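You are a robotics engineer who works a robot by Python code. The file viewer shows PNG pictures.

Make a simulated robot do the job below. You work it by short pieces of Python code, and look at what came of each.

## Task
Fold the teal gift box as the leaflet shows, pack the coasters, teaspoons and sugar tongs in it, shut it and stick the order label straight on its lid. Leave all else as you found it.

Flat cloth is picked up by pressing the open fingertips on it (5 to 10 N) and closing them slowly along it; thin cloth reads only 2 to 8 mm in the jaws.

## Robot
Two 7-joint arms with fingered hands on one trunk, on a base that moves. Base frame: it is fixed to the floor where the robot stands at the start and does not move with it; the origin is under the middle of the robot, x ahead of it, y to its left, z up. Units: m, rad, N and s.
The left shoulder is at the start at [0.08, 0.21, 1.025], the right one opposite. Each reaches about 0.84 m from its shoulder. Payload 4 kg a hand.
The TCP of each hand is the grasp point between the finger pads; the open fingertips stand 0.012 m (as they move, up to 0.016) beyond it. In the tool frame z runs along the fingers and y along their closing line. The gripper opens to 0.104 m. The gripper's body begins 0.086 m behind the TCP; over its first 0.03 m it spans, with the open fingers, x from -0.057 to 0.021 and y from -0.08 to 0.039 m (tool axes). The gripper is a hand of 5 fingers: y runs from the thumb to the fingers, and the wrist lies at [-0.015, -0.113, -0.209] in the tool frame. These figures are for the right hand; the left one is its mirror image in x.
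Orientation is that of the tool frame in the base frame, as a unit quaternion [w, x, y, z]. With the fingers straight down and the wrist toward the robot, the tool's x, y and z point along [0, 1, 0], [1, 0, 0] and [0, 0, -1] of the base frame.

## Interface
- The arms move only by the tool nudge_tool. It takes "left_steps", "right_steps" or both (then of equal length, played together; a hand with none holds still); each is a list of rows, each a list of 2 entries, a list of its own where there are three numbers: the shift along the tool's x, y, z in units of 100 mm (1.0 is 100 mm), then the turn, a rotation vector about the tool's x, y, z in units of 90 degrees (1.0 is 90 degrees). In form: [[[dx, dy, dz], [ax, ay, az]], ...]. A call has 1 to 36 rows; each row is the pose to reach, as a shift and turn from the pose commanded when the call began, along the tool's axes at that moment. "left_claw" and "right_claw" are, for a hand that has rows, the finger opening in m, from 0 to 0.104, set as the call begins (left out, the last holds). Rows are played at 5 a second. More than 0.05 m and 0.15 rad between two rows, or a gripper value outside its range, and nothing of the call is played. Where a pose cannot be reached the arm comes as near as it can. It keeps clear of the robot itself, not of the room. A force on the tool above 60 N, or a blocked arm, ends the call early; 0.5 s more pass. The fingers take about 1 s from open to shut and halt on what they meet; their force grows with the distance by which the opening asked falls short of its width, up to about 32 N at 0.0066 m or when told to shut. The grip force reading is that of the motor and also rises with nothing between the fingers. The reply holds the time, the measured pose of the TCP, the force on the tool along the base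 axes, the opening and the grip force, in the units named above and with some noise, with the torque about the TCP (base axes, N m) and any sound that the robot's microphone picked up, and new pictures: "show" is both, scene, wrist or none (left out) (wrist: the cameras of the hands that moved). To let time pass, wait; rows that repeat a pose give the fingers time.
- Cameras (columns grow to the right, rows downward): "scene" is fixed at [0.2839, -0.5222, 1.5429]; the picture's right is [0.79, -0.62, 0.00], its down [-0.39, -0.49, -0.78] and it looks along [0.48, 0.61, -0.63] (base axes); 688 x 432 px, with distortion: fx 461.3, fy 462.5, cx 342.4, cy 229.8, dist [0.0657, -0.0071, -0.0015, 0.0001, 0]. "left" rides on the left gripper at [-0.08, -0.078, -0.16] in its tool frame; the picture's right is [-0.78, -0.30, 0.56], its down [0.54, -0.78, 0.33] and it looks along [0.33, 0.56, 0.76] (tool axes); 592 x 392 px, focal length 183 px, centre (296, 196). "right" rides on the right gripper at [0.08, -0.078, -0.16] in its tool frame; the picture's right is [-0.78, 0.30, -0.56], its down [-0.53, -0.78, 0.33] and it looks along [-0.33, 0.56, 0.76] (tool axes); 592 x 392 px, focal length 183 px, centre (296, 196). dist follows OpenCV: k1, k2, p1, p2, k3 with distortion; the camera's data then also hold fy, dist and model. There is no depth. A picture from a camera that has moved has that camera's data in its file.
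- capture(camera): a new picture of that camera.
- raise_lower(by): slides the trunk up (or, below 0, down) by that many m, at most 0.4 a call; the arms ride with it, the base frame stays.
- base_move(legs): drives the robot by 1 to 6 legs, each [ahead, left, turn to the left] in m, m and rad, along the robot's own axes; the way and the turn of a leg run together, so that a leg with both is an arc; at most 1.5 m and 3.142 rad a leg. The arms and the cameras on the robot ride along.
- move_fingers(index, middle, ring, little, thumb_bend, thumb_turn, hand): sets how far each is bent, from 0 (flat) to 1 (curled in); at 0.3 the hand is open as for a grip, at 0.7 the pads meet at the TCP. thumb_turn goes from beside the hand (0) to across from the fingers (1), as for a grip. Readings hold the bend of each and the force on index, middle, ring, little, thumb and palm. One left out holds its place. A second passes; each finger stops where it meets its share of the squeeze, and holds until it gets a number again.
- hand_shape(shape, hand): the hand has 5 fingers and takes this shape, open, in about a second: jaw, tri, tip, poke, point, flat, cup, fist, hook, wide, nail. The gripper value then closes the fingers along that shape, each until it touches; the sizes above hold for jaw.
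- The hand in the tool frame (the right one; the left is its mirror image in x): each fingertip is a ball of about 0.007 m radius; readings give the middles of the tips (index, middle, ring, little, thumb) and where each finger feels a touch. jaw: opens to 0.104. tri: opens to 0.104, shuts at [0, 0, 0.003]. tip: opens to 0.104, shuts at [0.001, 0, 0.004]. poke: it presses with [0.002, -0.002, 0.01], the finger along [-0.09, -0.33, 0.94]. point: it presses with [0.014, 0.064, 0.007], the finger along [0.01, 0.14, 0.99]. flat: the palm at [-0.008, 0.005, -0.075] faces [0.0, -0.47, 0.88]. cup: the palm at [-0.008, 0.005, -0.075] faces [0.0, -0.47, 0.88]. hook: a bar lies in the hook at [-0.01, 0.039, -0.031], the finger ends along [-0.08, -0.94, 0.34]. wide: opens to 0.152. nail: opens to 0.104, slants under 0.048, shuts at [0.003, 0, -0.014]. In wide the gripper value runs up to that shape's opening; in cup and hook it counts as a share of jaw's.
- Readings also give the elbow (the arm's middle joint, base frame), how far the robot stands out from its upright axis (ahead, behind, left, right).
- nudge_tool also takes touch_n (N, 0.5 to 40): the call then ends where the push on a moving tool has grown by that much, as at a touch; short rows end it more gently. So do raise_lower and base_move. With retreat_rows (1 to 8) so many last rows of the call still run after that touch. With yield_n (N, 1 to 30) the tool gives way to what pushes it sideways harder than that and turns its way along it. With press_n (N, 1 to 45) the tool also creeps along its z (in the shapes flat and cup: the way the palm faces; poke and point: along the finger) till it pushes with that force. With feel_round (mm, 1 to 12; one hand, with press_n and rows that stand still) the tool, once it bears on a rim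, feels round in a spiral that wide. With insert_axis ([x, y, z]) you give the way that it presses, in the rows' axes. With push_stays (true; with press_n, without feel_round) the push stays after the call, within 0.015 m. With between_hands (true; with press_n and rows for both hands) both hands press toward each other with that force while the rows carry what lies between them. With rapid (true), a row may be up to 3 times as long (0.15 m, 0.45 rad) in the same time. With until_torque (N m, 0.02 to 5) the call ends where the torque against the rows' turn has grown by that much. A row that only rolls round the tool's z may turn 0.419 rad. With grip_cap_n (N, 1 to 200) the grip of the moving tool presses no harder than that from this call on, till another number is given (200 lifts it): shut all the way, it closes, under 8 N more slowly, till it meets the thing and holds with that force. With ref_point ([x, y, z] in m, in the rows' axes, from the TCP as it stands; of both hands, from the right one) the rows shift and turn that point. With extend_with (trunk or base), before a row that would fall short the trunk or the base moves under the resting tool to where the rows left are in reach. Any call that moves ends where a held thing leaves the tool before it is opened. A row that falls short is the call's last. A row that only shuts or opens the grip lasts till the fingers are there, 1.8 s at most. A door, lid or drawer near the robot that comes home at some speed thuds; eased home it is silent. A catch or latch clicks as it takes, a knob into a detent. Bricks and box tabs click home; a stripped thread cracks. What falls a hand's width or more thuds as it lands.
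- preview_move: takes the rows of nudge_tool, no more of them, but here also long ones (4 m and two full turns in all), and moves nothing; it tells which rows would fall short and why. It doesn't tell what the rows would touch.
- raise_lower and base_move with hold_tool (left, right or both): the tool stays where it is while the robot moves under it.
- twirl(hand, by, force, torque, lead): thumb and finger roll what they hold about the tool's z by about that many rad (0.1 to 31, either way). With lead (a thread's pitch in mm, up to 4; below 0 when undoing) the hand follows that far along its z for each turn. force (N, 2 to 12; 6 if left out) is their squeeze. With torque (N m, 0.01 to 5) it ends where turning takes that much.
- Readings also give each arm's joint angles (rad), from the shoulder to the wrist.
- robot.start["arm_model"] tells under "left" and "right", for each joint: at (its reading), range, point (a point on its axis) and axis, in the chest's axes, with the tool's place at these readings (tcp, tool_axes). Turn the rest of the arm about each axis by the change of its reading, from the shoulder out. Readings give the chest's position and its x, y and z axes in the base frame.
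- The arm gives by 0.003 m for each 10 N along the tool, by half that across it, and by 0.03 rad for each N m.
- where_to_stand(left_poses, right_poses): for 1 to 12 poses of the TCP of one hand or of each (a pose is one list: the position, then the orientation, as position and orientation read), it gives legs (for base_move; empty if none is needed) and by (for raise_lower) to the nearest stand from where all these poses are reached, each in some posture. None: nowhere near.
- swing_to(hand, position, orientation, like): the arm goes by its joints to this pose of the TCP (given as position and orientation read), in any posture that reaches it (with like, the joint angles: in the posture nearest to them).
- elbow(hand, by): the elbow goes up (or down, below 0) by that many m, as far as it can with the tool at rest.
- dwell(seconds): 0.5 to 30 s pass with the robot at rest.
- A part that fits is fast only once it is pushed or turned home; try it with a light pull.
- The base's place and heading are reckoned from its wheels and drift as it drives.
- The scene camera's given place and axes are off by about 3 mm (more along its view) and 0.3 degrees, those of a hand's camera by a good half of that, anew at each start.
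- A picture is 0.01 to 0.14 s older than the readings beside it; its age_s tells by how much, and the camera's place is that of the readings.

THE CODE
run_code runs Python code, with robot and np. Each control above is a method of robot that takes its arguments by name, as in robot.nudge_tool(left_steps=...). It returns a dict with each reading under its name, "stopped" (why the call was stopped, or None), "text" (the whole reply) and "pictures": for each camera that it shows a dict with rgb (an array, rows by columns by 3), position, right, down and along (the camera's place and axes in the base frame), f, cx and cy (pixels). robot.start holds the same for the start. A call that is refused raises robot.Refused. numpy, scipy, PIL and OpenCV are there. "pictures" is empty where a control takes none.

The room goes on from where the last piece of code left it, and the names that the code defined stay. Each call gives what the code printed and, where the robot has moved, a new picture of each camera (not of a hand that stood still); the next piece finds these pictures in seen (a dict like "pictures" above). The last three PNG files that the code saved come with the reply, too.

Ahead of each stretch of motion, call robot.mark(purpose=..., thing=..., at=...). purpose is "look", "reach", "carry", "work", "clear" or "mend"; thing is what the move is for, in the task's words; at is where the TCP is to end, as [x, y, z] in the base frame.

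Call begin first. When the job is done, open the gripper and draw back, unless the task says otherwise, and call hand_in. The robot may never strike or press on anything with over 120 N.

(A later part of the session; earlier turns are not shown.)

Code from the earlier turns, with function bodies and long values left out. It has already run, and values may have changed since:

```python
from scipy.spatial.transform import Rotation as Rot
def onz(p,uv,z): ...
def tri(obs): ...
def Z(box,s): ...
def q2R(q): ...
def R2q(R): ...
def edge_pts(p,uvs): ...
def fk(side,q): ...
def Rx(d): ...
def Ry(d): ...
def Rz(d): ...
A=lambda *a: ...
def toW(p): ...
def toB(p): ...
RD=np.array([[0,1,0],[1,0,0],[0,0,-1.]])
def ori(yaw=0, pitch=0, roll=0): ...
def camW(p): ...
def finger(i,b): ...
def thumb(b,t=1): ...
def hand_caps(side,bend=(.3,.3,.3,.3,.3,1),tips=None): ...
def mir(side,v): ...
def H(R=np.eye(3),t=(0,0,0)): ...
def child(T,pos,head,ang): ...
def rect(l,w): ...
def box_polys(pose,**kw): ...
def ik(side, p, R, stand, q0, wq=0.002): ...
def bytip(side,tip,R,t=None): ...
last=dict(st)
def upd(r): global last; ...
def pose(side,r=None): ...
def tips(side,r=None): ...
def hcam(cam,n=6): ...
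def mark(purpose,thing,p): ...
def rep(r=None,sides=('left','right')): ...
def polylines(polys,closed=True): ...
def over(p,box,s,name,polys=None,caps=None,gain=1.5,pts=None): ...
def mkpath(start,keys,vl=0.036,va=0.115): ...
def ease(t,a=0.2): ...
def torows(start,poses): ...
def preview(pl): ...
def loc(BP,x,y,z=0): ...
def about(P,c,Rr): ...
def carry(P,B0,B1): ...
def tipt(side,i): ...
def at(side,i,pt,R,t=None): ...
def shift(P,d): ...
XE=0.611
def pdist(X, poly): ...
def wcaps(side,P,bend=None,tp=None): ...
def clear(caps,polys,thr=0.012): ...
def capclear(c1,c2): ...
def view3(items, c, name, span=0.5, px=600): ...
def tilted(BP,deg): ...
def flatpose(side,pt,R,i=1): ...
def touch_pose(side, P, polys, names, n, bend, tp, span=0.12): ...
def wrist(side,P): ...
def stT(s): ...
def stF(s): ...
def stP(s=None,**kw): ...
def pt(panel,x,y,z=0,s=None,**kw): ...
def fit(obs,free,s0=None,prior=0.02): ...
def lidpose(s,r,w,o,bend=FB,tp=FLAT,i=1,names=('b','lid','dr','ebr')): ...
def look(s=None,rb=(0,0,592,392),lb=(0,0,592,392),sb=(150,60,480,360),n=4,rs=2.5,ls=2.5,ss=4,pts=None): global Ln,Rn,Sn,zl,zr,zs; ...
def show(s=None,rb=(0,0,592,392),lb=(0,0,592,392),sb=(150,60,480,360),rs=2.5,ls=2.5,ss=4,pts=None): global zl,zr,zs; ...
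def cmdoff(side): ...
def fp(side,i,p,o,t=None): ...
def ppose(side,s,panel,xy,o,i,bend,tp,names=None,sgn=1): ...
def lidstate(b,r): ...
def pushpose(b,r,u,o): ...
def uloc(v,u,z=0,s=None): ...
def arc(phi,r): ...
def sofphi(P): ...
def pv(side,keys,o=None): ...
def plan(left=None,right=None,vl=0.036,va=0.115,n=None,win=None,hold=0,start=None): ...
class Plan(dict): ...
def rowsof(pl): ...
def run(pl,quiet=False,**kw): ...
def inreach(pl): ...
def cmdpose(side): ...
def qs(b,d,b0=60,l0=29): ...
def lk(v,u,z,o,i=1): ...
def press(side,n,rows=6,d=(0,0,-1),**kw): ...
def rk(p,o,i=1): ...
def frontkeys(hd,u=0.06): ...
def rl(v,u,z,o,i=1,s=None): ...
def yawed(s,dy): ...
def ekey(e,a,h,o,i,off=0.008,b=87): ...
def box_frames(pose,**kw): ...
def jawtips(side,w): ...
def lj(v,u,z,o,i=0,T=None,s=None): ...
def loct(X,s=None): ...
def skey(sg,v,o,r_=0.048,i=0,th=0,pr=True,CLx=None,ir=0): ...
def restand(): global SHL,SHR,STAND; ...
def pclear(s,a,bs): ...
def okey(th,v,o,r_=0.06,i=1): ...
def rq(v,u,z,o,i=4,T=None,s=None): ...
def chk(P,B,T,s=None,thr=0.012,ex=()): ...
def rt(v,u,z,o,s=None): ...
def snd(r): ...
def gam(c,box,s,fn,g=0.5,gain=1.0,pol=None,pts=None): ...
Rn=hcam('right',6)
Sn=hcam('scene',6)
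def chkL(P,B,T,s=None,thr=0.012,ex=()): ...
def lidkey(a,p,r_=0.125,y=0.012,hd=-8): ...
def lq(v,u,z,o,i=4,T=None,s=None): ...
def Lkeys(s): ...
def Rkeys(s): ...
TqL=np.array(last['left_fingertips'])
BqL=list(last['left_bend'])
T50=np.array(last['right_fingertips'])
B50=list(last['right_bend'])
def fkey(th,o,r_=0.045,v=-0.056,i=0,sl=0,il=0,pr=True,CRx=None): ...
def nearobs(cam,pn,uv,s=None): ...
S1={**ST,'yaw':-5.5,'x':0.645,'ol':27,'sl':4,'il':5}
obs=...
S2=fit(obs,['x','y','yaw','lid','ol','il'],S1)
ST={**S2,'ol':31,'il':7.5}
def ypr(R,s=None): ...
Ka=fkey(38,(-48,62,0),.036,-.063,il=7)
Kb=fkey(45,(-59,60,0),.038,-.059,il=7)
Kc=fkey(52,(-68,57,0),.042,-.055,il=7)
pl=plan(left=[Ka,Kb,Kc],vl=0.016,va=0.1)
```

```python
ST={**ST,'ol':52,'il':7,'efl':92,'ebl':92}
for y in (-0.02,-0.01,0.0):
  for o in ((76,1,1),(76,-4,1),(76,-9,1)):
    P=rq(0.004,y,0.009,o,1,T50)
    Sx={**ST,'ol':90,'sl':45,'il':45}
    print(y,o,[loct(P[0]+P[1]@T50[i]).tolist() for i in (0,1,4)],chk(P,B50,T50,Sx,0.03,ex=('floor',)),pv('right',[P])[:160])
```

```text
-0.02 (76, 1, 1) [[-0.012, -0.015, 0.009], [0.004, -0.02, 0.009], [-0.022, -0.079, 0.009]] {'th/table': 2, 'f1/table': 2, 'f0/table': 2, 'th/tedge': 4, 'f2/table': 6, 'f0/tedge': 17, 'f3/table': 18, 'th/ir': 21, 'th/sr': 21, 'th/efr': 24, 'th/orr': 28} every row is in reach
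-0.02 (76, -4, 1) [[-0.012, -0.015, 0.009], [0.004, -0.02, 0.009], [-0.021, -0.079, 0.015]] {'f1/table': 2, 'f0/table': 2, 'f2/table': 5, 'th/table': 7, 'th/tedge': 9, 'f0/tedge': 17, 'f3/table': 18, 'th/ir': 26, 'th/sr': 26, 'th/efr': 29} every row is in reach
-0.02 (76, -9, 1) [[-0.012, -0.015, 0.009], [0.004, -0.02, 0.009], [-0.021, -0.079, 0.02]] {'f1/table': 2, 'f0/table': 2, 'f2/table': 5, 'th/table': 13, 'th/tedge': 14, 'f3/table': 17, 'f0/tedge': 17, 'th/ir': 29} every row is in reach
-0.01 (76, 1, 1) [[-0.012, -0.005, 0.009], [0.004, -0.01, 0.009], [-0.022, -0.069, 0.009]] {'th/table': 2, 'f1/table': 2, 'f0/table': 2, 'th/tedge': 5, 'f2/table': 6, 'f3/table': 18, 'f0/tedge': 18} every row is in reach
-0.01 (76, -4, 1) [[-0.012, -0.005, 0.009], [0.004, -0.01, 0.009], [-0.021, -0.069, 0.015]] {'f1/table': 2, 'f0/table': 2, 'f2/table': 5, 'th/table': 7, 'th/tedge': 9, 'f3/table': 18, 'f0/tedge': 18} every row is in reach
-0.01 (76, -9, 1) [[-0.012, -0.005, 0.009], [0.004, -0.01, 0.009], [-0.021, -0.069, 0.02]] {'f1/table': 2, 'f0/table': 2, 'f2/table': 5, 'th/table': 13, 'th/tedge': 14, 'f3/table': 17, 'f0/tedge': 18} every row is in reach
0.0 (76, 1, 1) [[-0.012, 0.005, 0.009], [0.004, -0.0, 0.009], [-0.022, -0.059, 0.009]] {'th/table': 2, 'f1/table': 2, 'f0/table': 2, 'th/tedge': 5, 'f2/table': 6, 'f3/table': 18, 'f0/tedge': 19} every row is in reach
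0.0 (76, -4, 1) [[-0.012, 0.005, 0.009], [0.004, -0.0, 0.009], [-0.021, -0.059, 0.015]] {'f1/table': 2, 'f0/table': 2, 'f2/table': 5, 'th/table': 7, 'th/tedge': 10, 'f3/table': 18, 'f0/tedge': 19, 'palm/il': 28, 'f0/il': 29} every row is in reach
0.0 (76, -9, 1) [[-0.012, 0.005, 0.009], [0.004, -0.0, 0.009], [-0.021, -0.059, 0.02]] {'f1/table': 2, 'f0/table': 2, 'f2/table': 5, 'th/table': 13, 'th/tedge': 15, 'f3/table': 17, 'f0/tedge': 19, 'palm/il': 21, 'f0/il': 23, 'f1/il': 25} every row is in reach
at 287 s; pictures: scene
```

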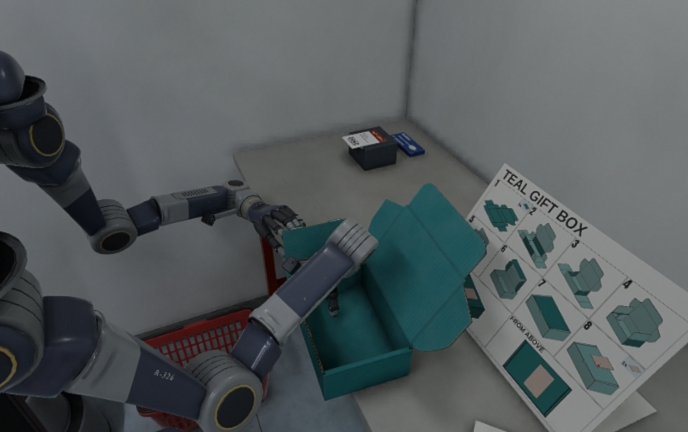

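```python
oT=(82,0.5,1)
KH=[rq(0.001,0.119,0.028,(89,-8,1.5),1,T50),rq(0.001,0.122,0.066,(88,-8,1.5),1,T50),rq(0.002,0.113,0.088,(87,-7,1.5),1,T50),rq(0.004,0.075,0.088,(85,-4,1),1,T50),rq(0.007,0.005,0.048,oT,1,T50),rq(0.008,-0.016,0.022,oT,1,T50),rq(0.008,-0.017,0.0075,oT,1,T50)]
pl=plan(right=KH,vl=0.03,start={'right':cmdpose('right')})
for P in pl['right']: print(loct(P[0]+P[1]@T50[1]),chk(P,B50,T50,ST,0.01,ex=('floor',)))
assert inreach(pl)
mark('reach','gift box',KH[-1][0])
r=run(pl,right_claw=0.05)
mark('work','gift box',KH[-1][0])
r=press('right',24,rows=6)
print([loct(t) for t in tips('right')]); rep(sides=['left'])
look(ST,rb=(180,20,500,300),rs=4,lb=(160,60,460,300),ls=4.5,sb=(220,160,500,410),ss=4.5)
```

```text
[-0.     0.111  0.007] {'f0/efl': -9, 'f2/ebl': -8, 'f3/ebl': -8, 'f1/efl': -2, 'f1/ebl': 0, 'f1/table': 0, 'f0/table': 0, 'f2/table': 3, 'f0/ol': 5, 'f1/ol': 5, 'palm/ebl': 6, 'f2/ol': 6, 'palm/efl': 7, 'th/table': 10}
[0.001 0.119 0.026] {'f3/ebl': -4, 'f0/efl': -4, 'f2/ebl': -3, 'f1/efl': 1, 'f1/ebl': 1}
[0.001 0.122 0.055] {'f0/efl': 0, 'f2/ebl': 0, 'f3/ebl': 1, 'f1/efl': 2, 'f1/ebl': 5}
[0.002 0.116 0.086] {}
[0.003 0.09  0.088] {}
[0.005 0.061 0.085] {}
[0.006 0.034 0.072] {}
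[0.007 0.011 0.053] {}
[ 0.008 -0.011  0.032] {}
[ 0.008 -0.017  0.014] {'f1/table': 7, 'th/table': 8, 'f0/table': 8}
[ 0.008 -0.017  0.007] {'f1/table': 0, 'th/table': 1, 'f0/table': 1, 'f2/table': 4}
t 289.8 stopped: None []
right p [0.6369 0.058  0.8158] F [-1.6  0.7  7.7] ff [3.7, 1.1, 0.1, 0.7, 1.9, 0.0] bend [0.51, 0.51, 0.51, 0.51, 0.53, 1.0] w 0.0501 q [ 0.23  0.54 -0.27  1.3   0.77 -1.63 -1.21]
["right joints allow a turn about the tool's z of: [4.189, -2.094]"]
 err right [ 1.6 -0.1  4.2] mm [-0.4 -0.1  1. ] rows 11
t 291.6 stopped: None []
right p [0.6393 0.0588 0.8148] F [-3.6 -0.6 23.1] ff [10.3, 5.6, 0.1, 0.5, 7.7, 0.0] bend [0.51, 0.51, 0.51, 0.51, 0.51, 1.0] w 0.0499 q [ 0.23  0.54 -0.27  1.29  0.77 -1.62 -1.22]
["right joints allow a turn about the tool's z of: [4.189, -2.094]"]
 err right [ 2.4  0.8 -1. ] mm [-0.2 -0.3 -0.2] rows 6
[array([-0.006, -0.013,  0.01 ]), array([ 0.012, -0.016,  0.01 ]), array([ 0.028, -0.017,  0.014]), array([ 0.044, -0.016,  0.027]), array([-0.007, -0.078,  0.012])]
t 291.6 stopped: None []
left p [0.6028 0.3398 0.8511] F [-0.2 -0.4  0.2] ff [0.0, 0.0, 0.0, 0.0, 0.0, 0.1] bend [0.31, 0.3, 0.3, 0.3, 0.72, 1.0] w 0.0506 q [ 0.98  0.44 -0.8   1.01  1.95 -1.59 -1.8 ]
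["right joints allow a turn about the tool's z of: [4.189, -2.094]"]
at 292 s; pictures: scene, right, left, r.png, l.png, s.png
```

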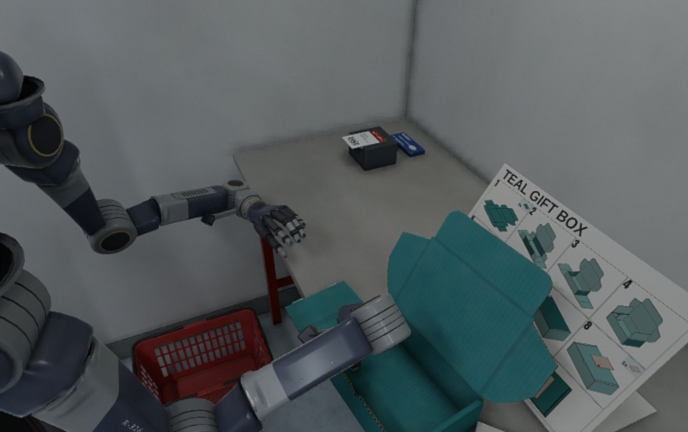

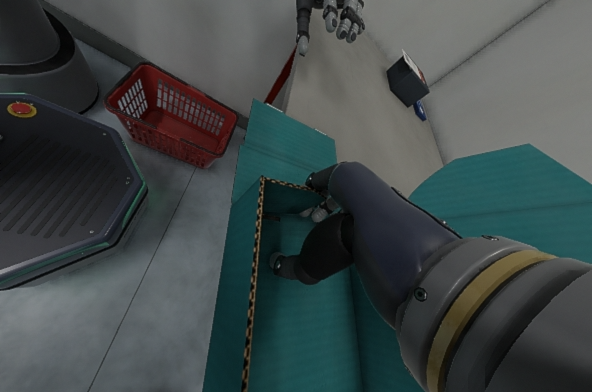

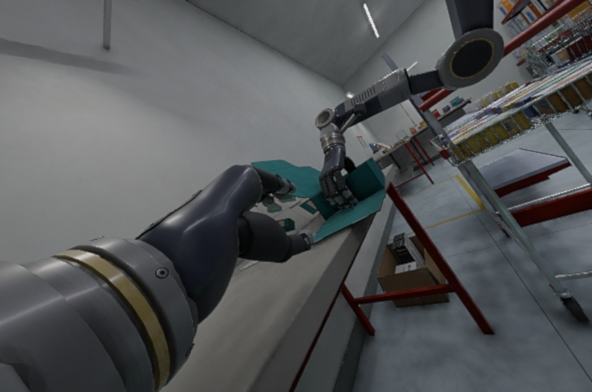

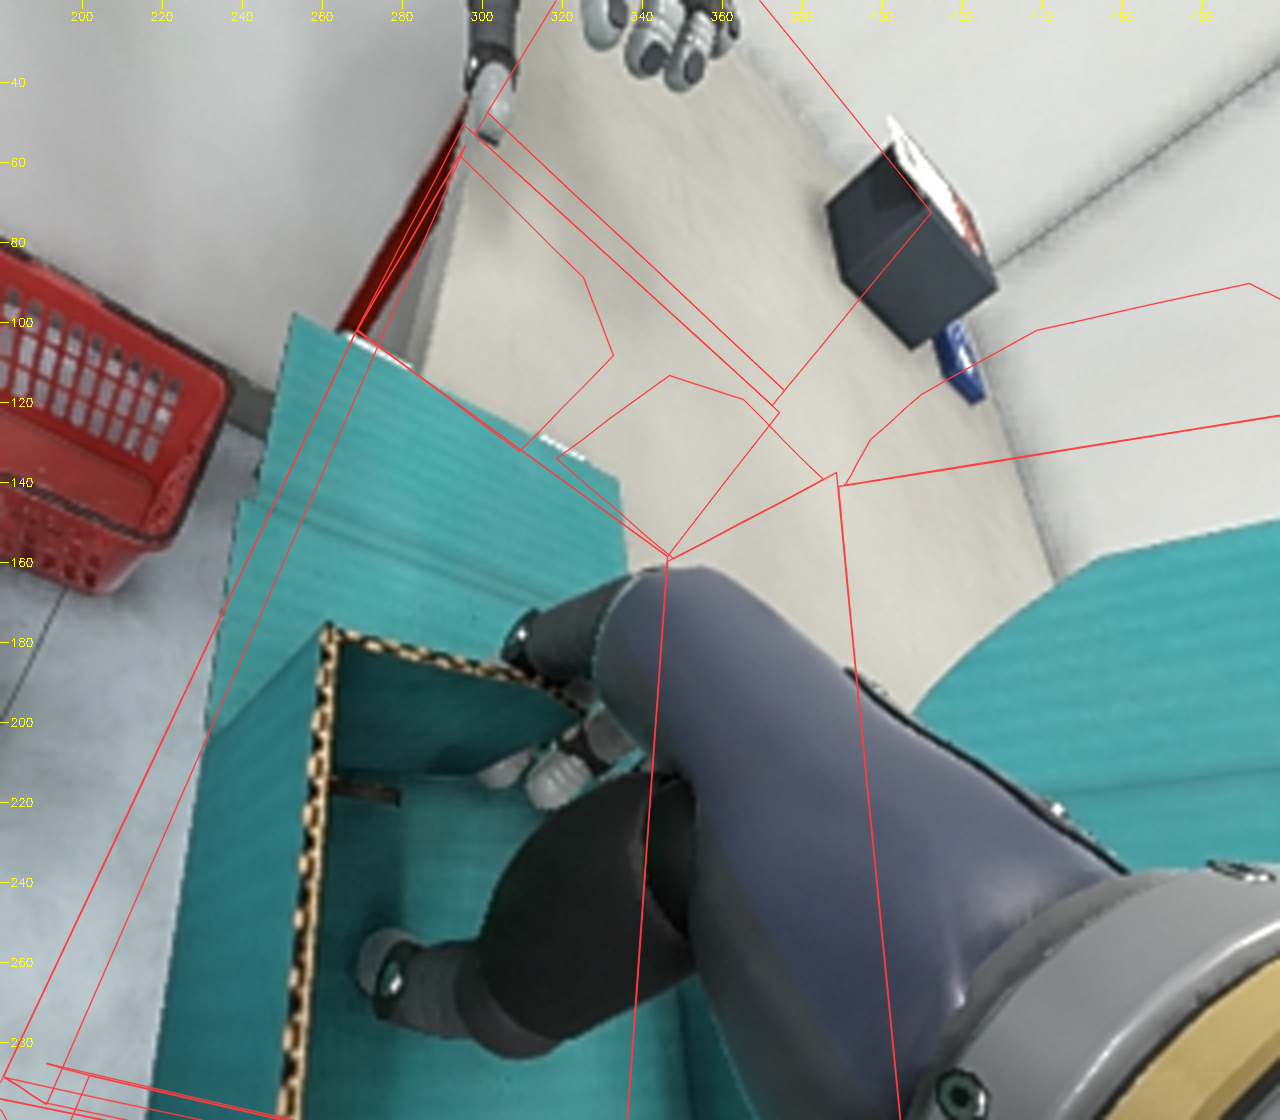

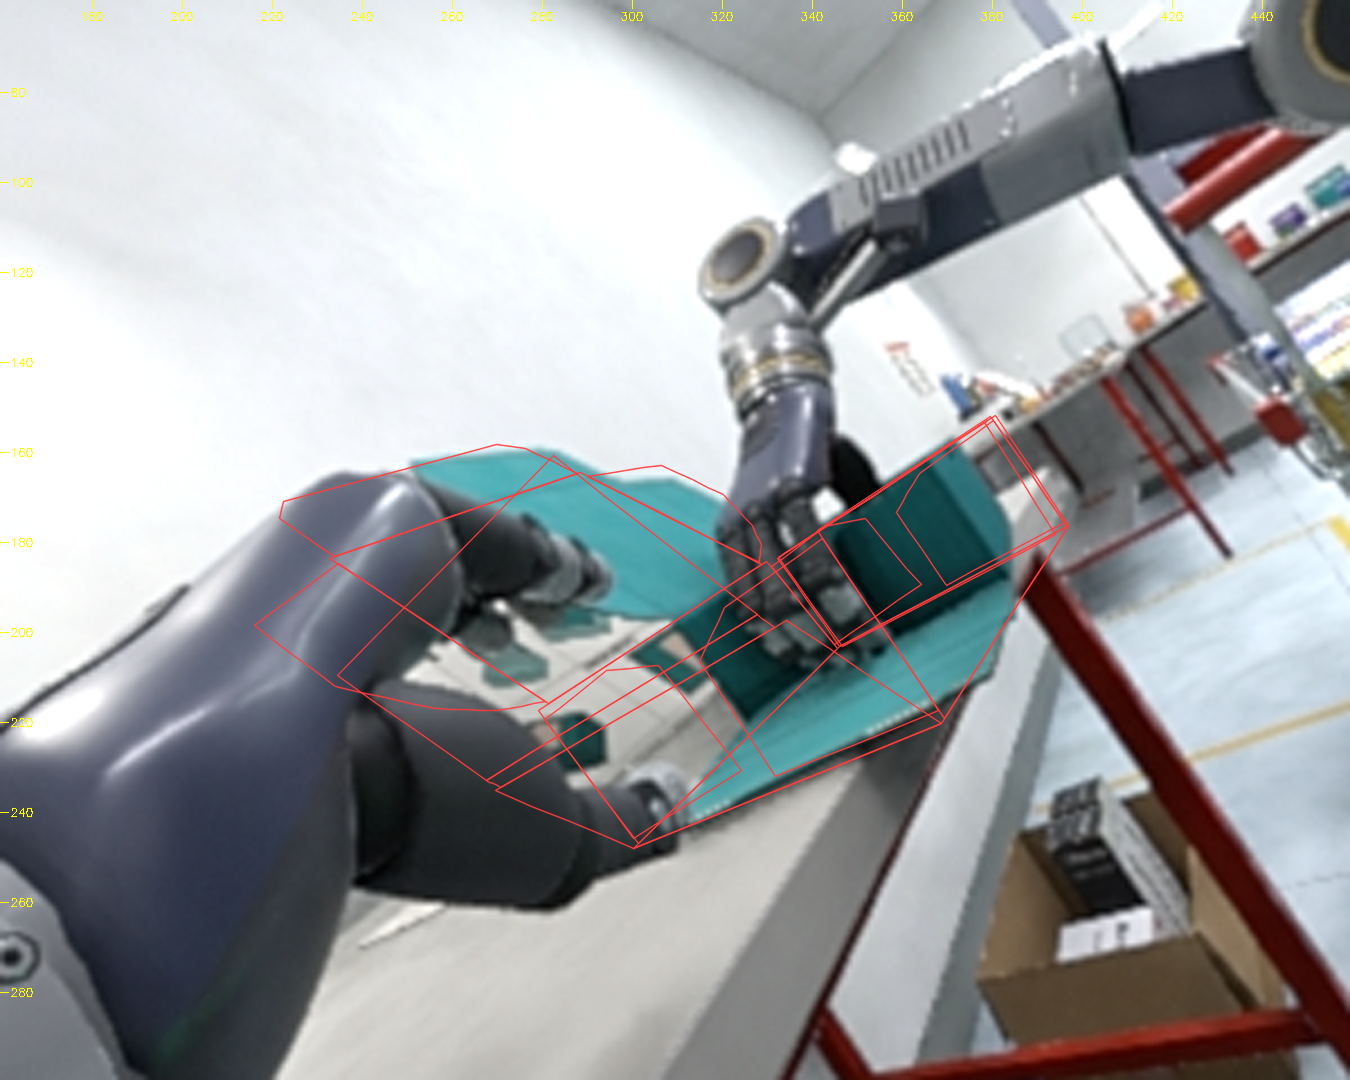

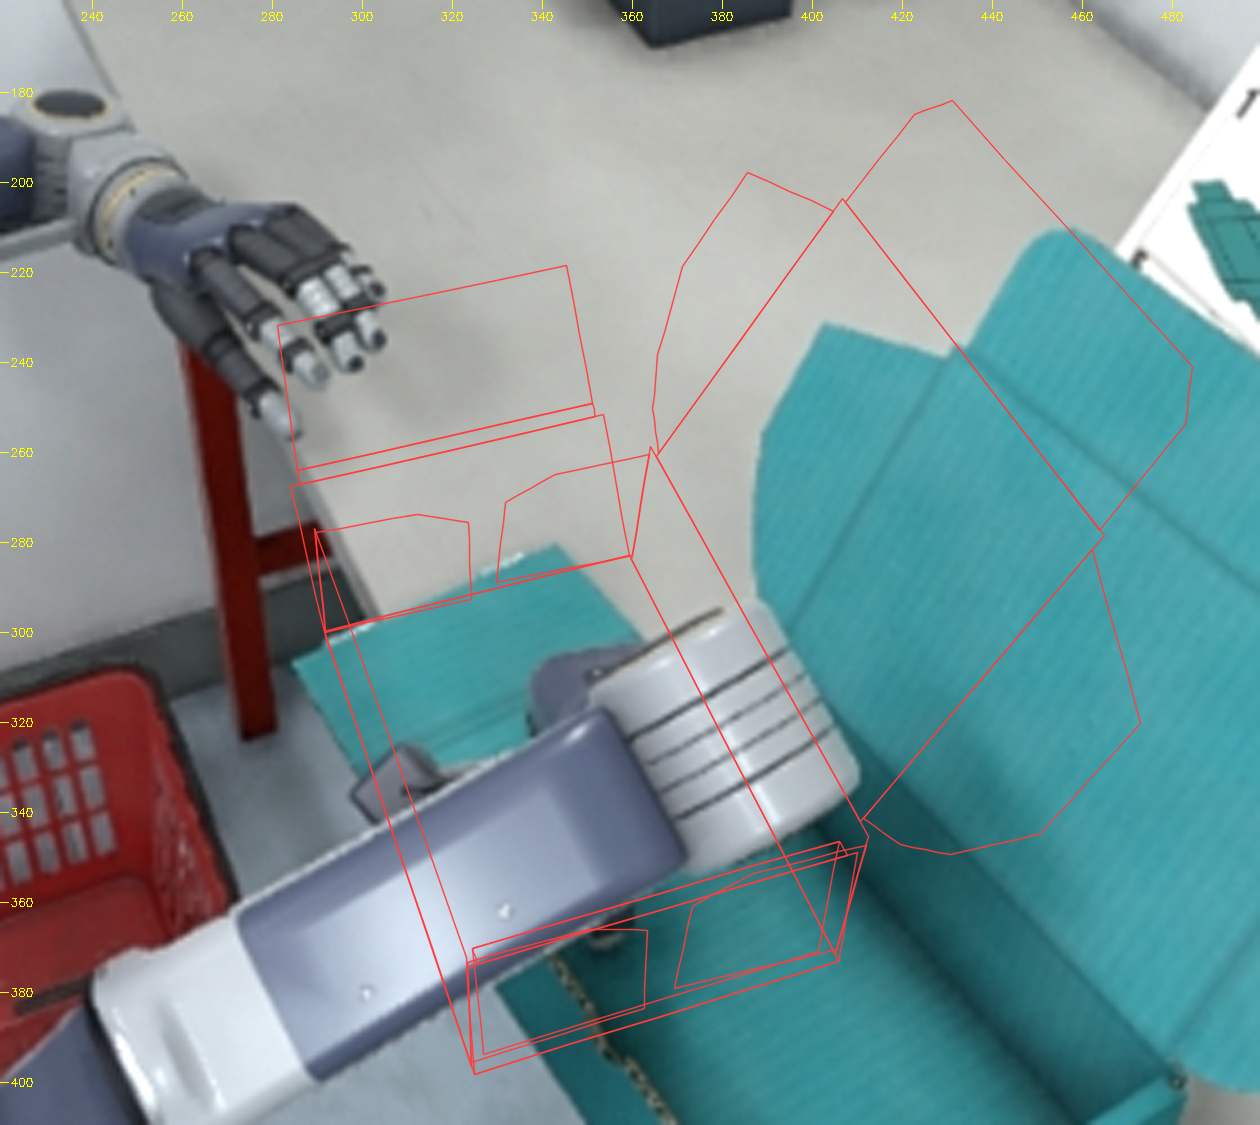

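```python
S1={**ST,'yaw':13,'x':0.67,'y':-0.035,'ol':8,'sl':0,'il':0}
obs=[nearobs(Sn,'lid',(432,238),S1),nearobs(Sn,'dl',(403,231.3),S1),nearobs(Sn,'il',(284.5,307),S1),nearobs(Sn,'il',(343.5,280.5),S1),nearobs(Rn,'f',(262,177),S1),nearobs(Rn,'il',(253,97.5),S1),nearobs(Rn,'il',(334,139),S1),(Rn,'floor',(-0.078,0.122),A(231,204)),nearobs(Sn,'b',(482,399),S1)]
print([o[1:3] for o in obs])
S2=fit(obs,['x','y','yaw','lid','ol'],S1)
gam(Sn,(270,160,688,432),3.5,'s.png',g=0.6,gain=1.3,pol=stP(S2))
gam(Rn,(160,60,592,392),3.3,'r.png',g=0.6,gain=1.3,pol=stP(S2))
print([loct(t,S2) for t in tips('right')])
from PIL import Image
a=np.asarray(robot.start['pictures']['scene']['rgb'],float)[330:432,430:688]; b=np.asarray(Sn['rgb'],float)[330:432,430:688]
im=np.vstack([a,b]); Image.fromarray(np.clip(im*1.6,0,255).astype(np.uint8)).resize((258*5,204*5),Image.BICUBIC).save('cmp.png')
```

```text
[('lid', (0.155, 0.111)), ('dl', (0.065, -0.125)), ('il', (0.071, 0.072)), ('il', (0.071, -0.072)), ('f', (0.072, -0.1185)), ('il', (0.071, 0.072)), ('il', (0.071, -0.072)), ('floor', (-0.078, 0.122)), ('b', (0.074, -0.1185))]
{'x': 0.6684, 'y': -0.0423, 'yaw': 8.1, 'lid': -24.4, 'ol': 2.0}
res [2.5 1.  0.8 0.6 2.2 1.3 1.9 1.2 3. ]
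[array([-0.01 ,  0.137,  0.01 ]), array([0.007, 0.13 , 0.01 ]), array([0.023, 0.126, 0.014]), array([0.038, 0.123, 0.027]), array([-0.025,  0.074,  0.012])]
at 292 s; pictures: s.png, r.png, cmp.png
```

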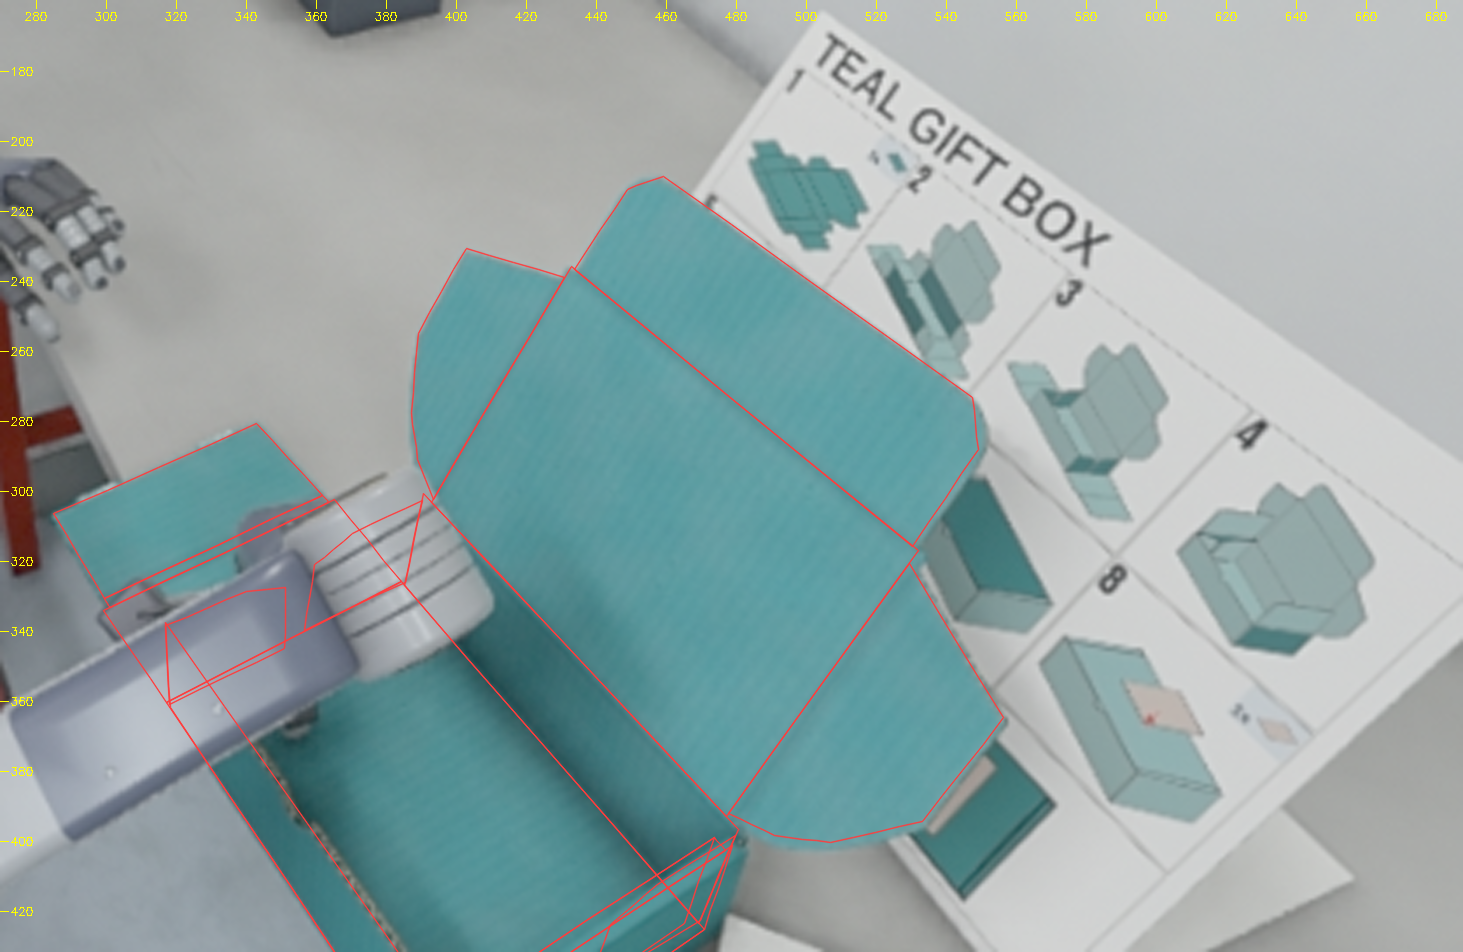

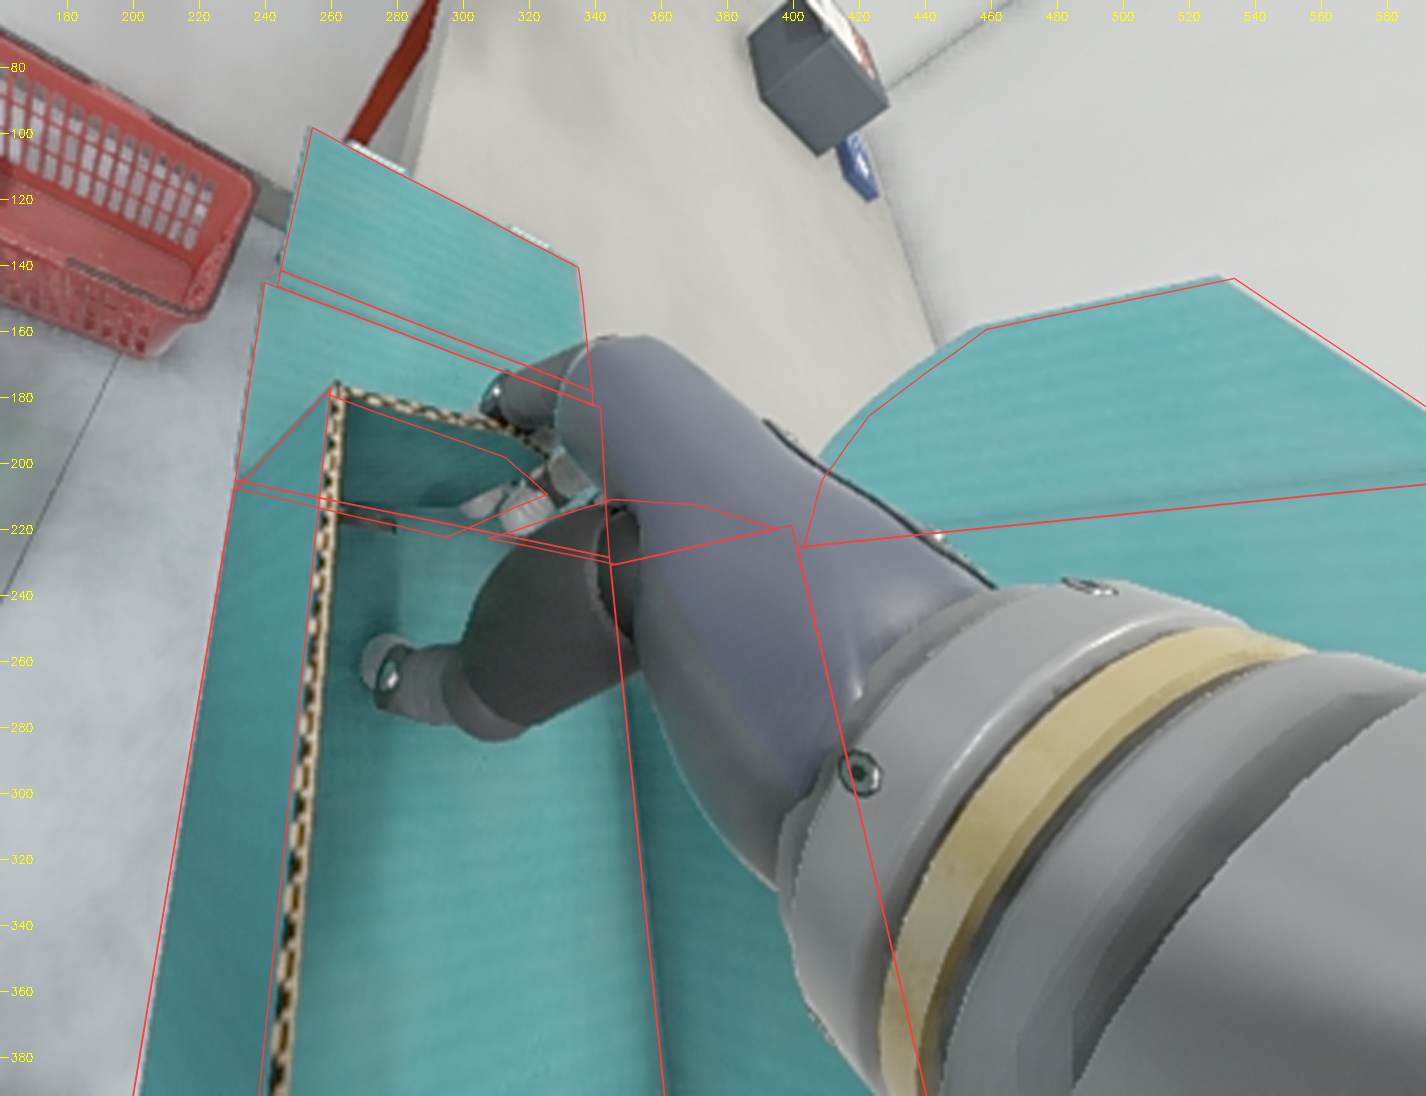

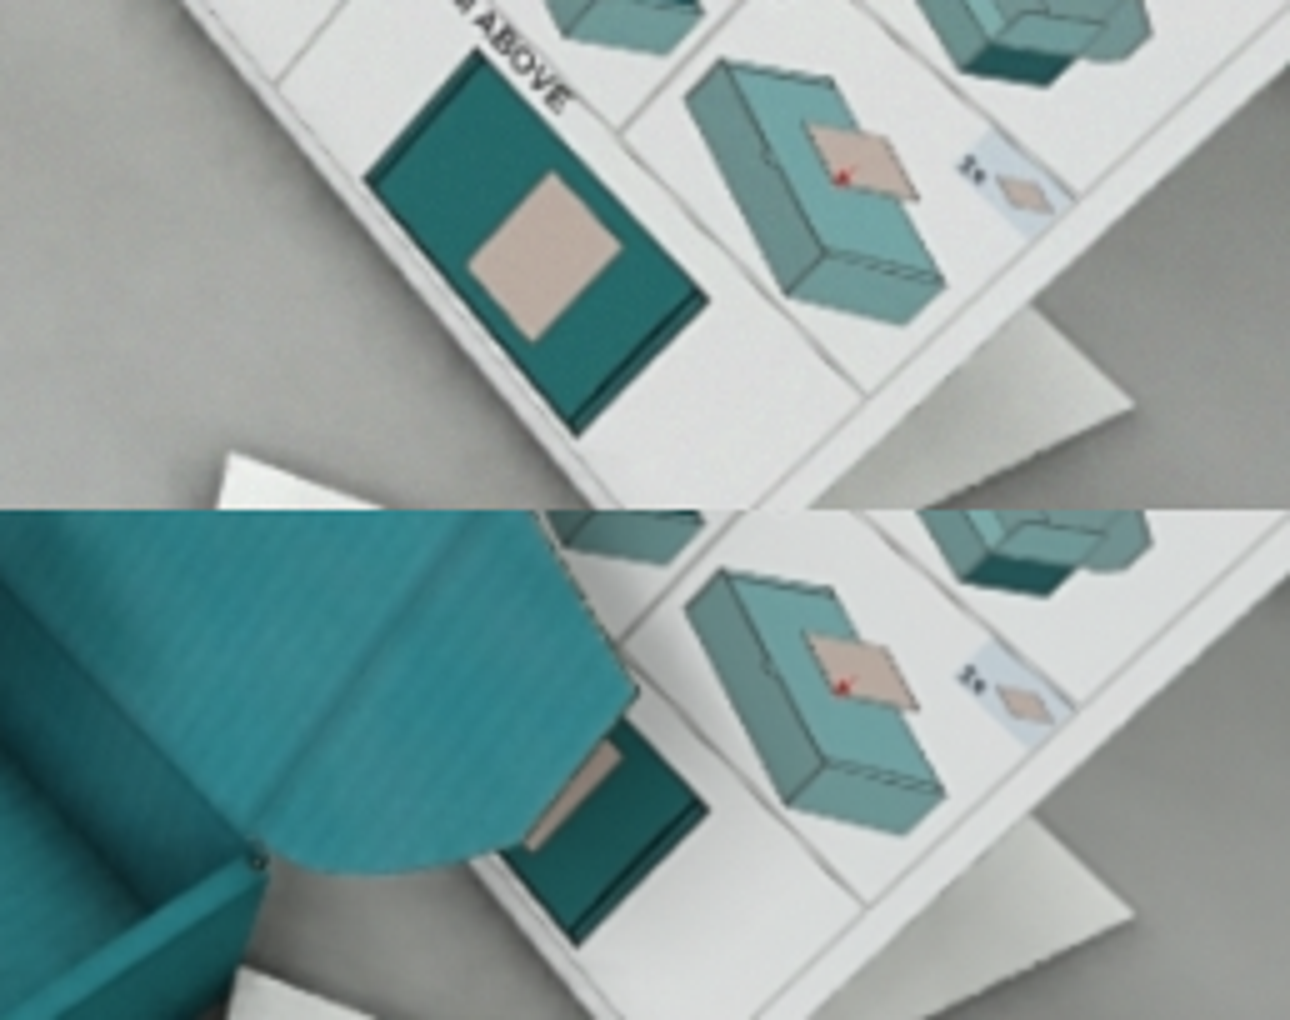

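```python
ST={**S2,'ol':0,'efl':84,'ebl':90}
T104,B104=jawtips('right',0.104)
print('edge v at y=.235:',(XE-ST['x']+0.235*np.sin(np.radians(ST['yaw'])))/np.cos(np.radians(ST['yaw'])), 'at y=0:',(XE-ST['x'])/np.cos(np.radians(ST['yaw'])))
for o in ((86,1,1),(80,1,1)):
    PH=rq(-0.007,0.099,0.009,o,1,T104)
    print(o,[loct(PH[0]+PH[1]@t).tolist() for t in T104]); print(chk(PH,B104,T104,{**ST,'ol':90,'efl':115,'ebl':115},0.02,ex=('floor',)),pv('right',[PH])[:200])
    th=loct(PH[0]+PH[1]@T104[4])
    for p in (20,30,38):
        P=rq(th[0],th[1]-0.007*np.radians(p),0.009,(o[0],p,o[2]),4,T104)
        print(p,[loct(P[0]+P[1]@t).tolist() for t in T104[[0,3]]],chk(P,B104,T104,{**ST,'ol':90,'efl':90,'ebl':90},0.025,ex=('floor',)),np.round(wrist('right',P),2),pv('right',[PH,P])[:200])
LPr=lq(-0.008,0.228,0.009,(-8,58,0),0)
print([loct(LPr[0]+LPr[1]@t).tolist() for t in TqL],chkL(LPr,BqL,TqL,ST,0.02),np.round(wrist('left',LPr),2),capclear(wcaps('left',LPr,BqL,TqL),wcaps('right',pose('right'))),pv('left',[LPr])[:200])
print(np.round(last['left_fingertips'],3).tolist(),last['left_bend'])
```

```text
edge v at y=.235: -0.024606969145621882 at y=0: -0.05795033444898597
(86, 1, 1) [[-0.024, 0.1, 0.01], [-0.007, 0.099, 0.009], [0.01, 0.099, 0.013], [0.025, 0.094, 0.031], [-0.026, -0.019, 0.009]]
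{'f0/efl': -8, 'f3/ebl': -7, 'f1/efl': -3, 'f2/ebl': -2, 'th/table': 2, 'f1/table': 2, 'f0/table': 3, 'f2/table': 6, 'f1/ebl': 15, 'f2/efl': 15, 'f0/ol': 15, 'f0/tedge': 15, 'f1/ol': 16, 'f2/ol': 16} every row is in reach
20 [[-0.023, 0.091, 0.049], [0.025, 0.078, 0.068]] {'th/table': 2, 'f0/efl': 21, 'f1/efl': 22, 'f2/ebl': 23, 'f0/ol': 24} [ 0.67 -0.19  0.99] every row is in reach
30 [[-0.024, 0.081, 0.068], [0.025, 0.065, 0.085]] {'th/table': 2} [ 0.67 -0.22  0.97] every row is in reach
38 [[-0.024, 0.071, 0.082], [0.024, 0.052, 0.097]] {'th/table': 2, 'flange/sr': 13, 'flange/ir': 13, 'flange/orr': 13, 'flange/efr': 19} [ 0.68 -0.24  0.94] every row is in reach
(80, 1, 1) [[-0.024, 0.102, 0.01], [-0.007, 0.099, 0.009], [0.01, 0.097, 0.013], [0.024, 0.091, 0.031], [-0.038, -0.016, 0.009]]
{'f0/efl': -8, 'f3/ebl': -6, 'f1/efl': -4, 'f2/ebl': -2, 'th/table': 2, 'f1/table': 2, 'f0/table': 3, 'f2/table': 6, 'f0/ol': 13, 'f2/efl': 13, 'f1/ebl': 15, 'f0/tedge': 15, 'th/tedge': 16, 'f1/ol': 16, 'f2/ol': 18, 'palm/efl': 20} every row is in reach
20 [[-0.024, 0.093, 0.049], [0.023, 0.075, 0.068]] {'th/table': 2, 'th/tedge': 17, 'f0/efl': 19, 'f1/efl': 21, 'f0/ol': 22, 'f2/ebl': 25, 'f1/ol': 25} [ 0.65 -0.19  0.99] every row is in reach
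30 [[-0.025, 0.083, 0.068], [0.021, 0.062, 0.085]] {'th/table': 2, 'th/tedge': 17, 'th/f': 24} [ 0.65 -0.22  0.97] every row is in reach
38 [[-0.026, 0.073, 0.082], [0.02, 0.05, 0.097]] {'th/table': 2, 'flange/sr': 13, 'flange/ir': 13, 'flange/orr': 14, 'flange/efr': 17, 'th/tedge': 17, 'th/f': 22} [ 0.65 -0.24  0.94] every row is in reach
[[-0.008, 0.228, 0.009], [-0.004, 0.244, 0.012], [-0.004, 0.26, 0.015], [-0.019, 0.278, 0.022], [-0.042, 0.235, -0.046]] {'f0/il': 1, 'f0/table': 2, 'f1/il': 4, 'f0/tedge': 5, 'f1/table': 5, 'f2/il': 7, 'f2/table': 8, 'f1/tedge': 8, 'f2/tedge': 9, 'palm/il': 14, 'f3/table': 15, 'f3/tedge': 15, 'f3/il': 15, 'th/tedge': 16, 'th/il': 19} [0.36 0.2  0.78] (np.float64(0.077), 'f0/f0') every row is in reach
[[-0.006, 0.058, 0.004], [0.012, 0.059, 0.004], [0.028, 0.06, 0.001], [0.042, 0.057, -0.019], [-0.003, -0.009, 0.003]] [0.31, 0.3, 0.3, 0.3, 0.72, 1.0]
at 292 s; pictures: scene
```

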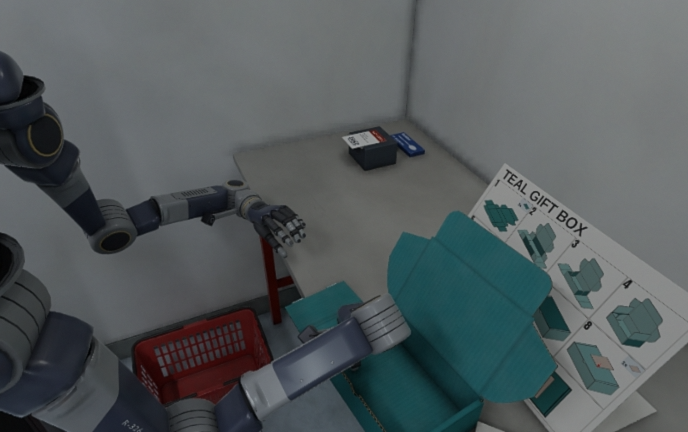

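```python
TqL=np.array(last['left_fingertips']); BqL=[0.31,0.3,0.3,0.3,0.72,1.0]
KL=[lq(-0.012,0.318,0.055,(-40,58,0),0),lq(-0.008,0.292,0.024,(-16,58,-2),0),lq(-0.007,0.243,0.019,(-8,58,-3),0),lq(-0.007,0.226,0.0085,(-8,58,-3),0)]
pl=plan(left=KL,vl=0.03,va=0.125)
for P in pl['left']: print(loct(P[0]+P[1]@TqL[0]),loct(P[0]+P[1]@TqL[4]),chkL(P,BqL,TqL,ST,0.012))
assert inreach(pl)
mark('mend','gift box',KL[-1][0])
r=run(pl)
r=press('left',10,rows=6)
print([loct(t) for t in tips('left')])
```

```text
[-0.012  0.352  0.096] [-0.016  0.389  0.041] {}
[-0.013  0.349  0.093] [-0.018  0.386  0.037] {}
[-0.013  0.345  0.088] [-0.023  0.381  0.032] {}
[-0.014  0.339  0.081] [-0.027  0.374  0.025] {}
[-0.014  0.333  0.074] [-0.031  0.366  0.017] {}
[-0.014  0.327  0.066] [-0.035  0.357  0.01 ] {}
[-0.013  0.321  0.058] [-0.037  0.348  0.002] {}
[-0.011  0.315  0.05 ] [-0.038  0.338 -0.007] {}
[-0.009  0.309  0.04 ] [-0.04   0.329 -0.017] {}
[-0.008  0.302  0.03 ] [-0.041  0.317 -0.027] {}
[-0.008  0.291  0.024] [-0.043  0.302 -0.033] {}
[-0.008  0.266  0.022] [-0.043  0.274 -0.035] {}
[-0.007  0.242  0.019] [-0.043  0.248 -0.038] {'f1/il': 11, 'f0/il': 11, 'f1/table': 12, 'f0/table': 12}
[-0.007  0.23   0.012] [-0.043  0.235 -0.045] {'f1/il': 4, 'f0/il': 4, 'f1/table': 5, 'f0/table': 5, 'f2/il': 5, 'f2/table': 6, 'f0/tedge': 7, 'f2/tedge': 8, 'f1/tedge': 8}
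[-0.007  0.226  0.008] [-0.043  0.231 -0.048] {'f1/il': 0, 'f0/il': 0, 'f1/table': 1, 'f0/table': 1, 'f2/il': 2, 'f2/table': 3, 'f0/tedge': 4, 'f2/tedge': 5, 'f1/tedge': 5, 'f3/table': 10, 'f3/tedge': 10, 'f3/il': 10}
t 296.1 stopped: None []
left p [0.5981 0.1835 0.7606] F [-0.6  0.8  0.9] ff [0.3, 0.7, 0.0, 0.0, 0.0, 0.0] bend [0.3, 0.3, 0.3, 0.3, 0.72, 1.0] w 0.052 q [ 1.58 -0.89 -0.6   1.12  1.87 -1.13 -2.94]
["left joints allow a turn about the tool's z of: [4.014, -1.396]"]
 err left [ 2.  -0.9 -0.7] mm [ 0.  -0.4  0. ] rows 15
t 297.9 stopped: None []
left p [0.5975 0.1832 0.7596] F [ 1.1 -1.1 10.7] ff [5.1, 4.8, 1.0, 0.0, 0.0, 0.0] bend [0.32, 0.3, 0.29, 0.3, 0.72, 1.0] w 0.0516 q [ 1.59 -0.88 -0.61  1.09  1.87 -1.15 -2.96]
["left joints allow a turn about the tool's z of: [0.349, -1.396]"]
 err left [-0.5 -0.3 -1. ] mm [ 0.3 -0.8 -0.1] rows 6
[array([-0.007,  0.226,  0.008]), array([-0.004,  0.241,  0.008]), array([-0.003,  0.26 ,  0.009]), array([-0.019,  0.276,  0.016]), array([-0.041,  0.23 , -0.05 ])]
at 298 s; pictures: scene, left
```

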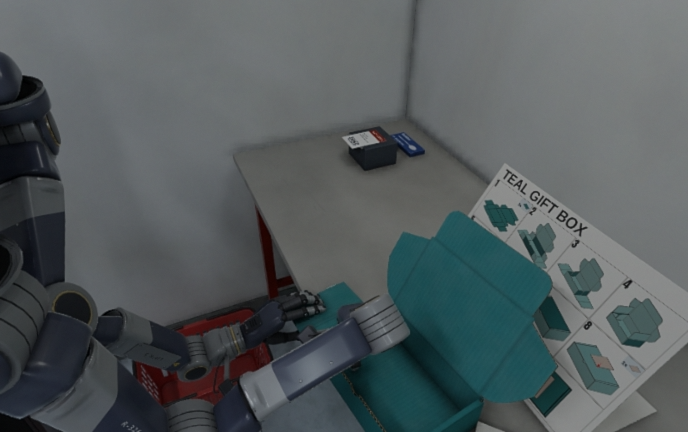

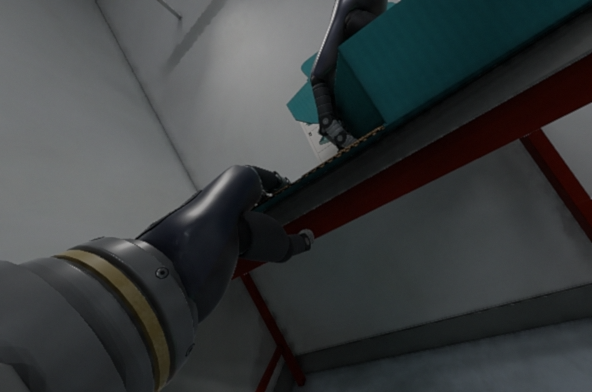

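```python
oH=(86,1,0)
KH=[rq(0.008,0.150,0.020,(72,1,1),1,T104),rq(-0.005,0.115,0.020,(83,1,0),1,T104),rq(-0.007,0.099,0.016,oH,1,T104),rq(-0.007,0.099,0.007,oH,1,T104)]
pl=plan(right=KH,vl=0.014,start={'right':cmdpose('right')})
for P in pl['right']: print(loct(P[0]+P[1]@T104[1]),loct(P[0]+P[1]@T104[4]),capclear(wcaps('right',P,B104,T104),wcaps('left',pose('left'))))
assert inreach(pl)
mark('work','gift box',KH[-1][0])
r=run(pl,right_claw=0.104)
r=press('right',24,rows=6)
print([loct(t) for t in tips('right')])
look({**ST,'efl':115,'ebl':115},rb=(180,60,500,340),rs=4,lb=(200,40,460,260),ls=5,sb=(260,180,580,432),ss=4)
```

```text
[0.012 0.155 0.004] [-0.039  0.046  0.005] (np.float64(0.051), 'f0/f0')
[0.009 0.152 0.018] [-0.039  0.043  0.018] (np.float64(0.055), 'f0/f0')
[0.005 0.146 0.02 ] [-0.037  0.034  0.02 ] (np.float64(0.063), 'f0/f0')
[0.001 0.133 0.02 ] [-0.035  0.019  0.02 ] (np.float64(0.076), 'f0/f0')
[-0.004  0.119  0.02 ] [-0.031  0.002  0.02 ] (np.float64(0.092), 'f0/f0')
[-0.006  0.104  0.019] [-0.028 -0.014  0.018] (np.float64(0.107), 'f0/f0')
[-0.007  0.099  0.012] [-0.026 -0.019  0.012] (np.float64(0.112), 'f0/f0')
[-0.007  0.099  0.007] [-0.026 -0.019  0.007] (np.float64(0.112), 'f0/f0')
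t 300.1 stopped: None []
right p [ 0.641  -0.0045  0.8124] F [-1.6  0.2  4.1] ff [0.7, 3.6, 0.1, 0.6, 0.0, 0.1] bend [0.31, 0.3, 0.3, 0.31, 0.34, 0.97] w 0.0972 q [ 0.34  0.66 -0.28  1.12  0.84 -1.79 -1.6 ]
["right joints allow a turn about the tool's z of: [4.712, -1.745]"]
 err right [0.2 0.4 2.2] mm [-0.6 -1.3  0.1] rows 8
t 302.0 stopped: None []
right p [ 0.6402 -0.0049  0.8125] F [-2.3 -3.3 25. ] ff [1.0, 20.6, 0.0, 0.3, 3.7, 0.0] bend [0.35, 0.3, 0.3, 0.39, 0.33, 0.97] w 0.0966 q [ 0.35  0.66 -0.28  1.1   0.86 -1.78 -1.62]
["right joints allow a turn about the tool's z of: [4.712, -1.745]"]
 err right [-0.7 -0.4  0.1] mm [ 1.5 -0.7  0. ] rows 6
[array([-0.025,  0.094,  0.01 ]), array([-0.008,  0.1  ,  0.01 ]), array([0.008, 0.099, 0.015]), array([0.021, 0.088, 0.031]), array([-0.027, -0.019,  0.009])]
at 305 s; pictures: scene, right, r.png, l.png, s.png
```

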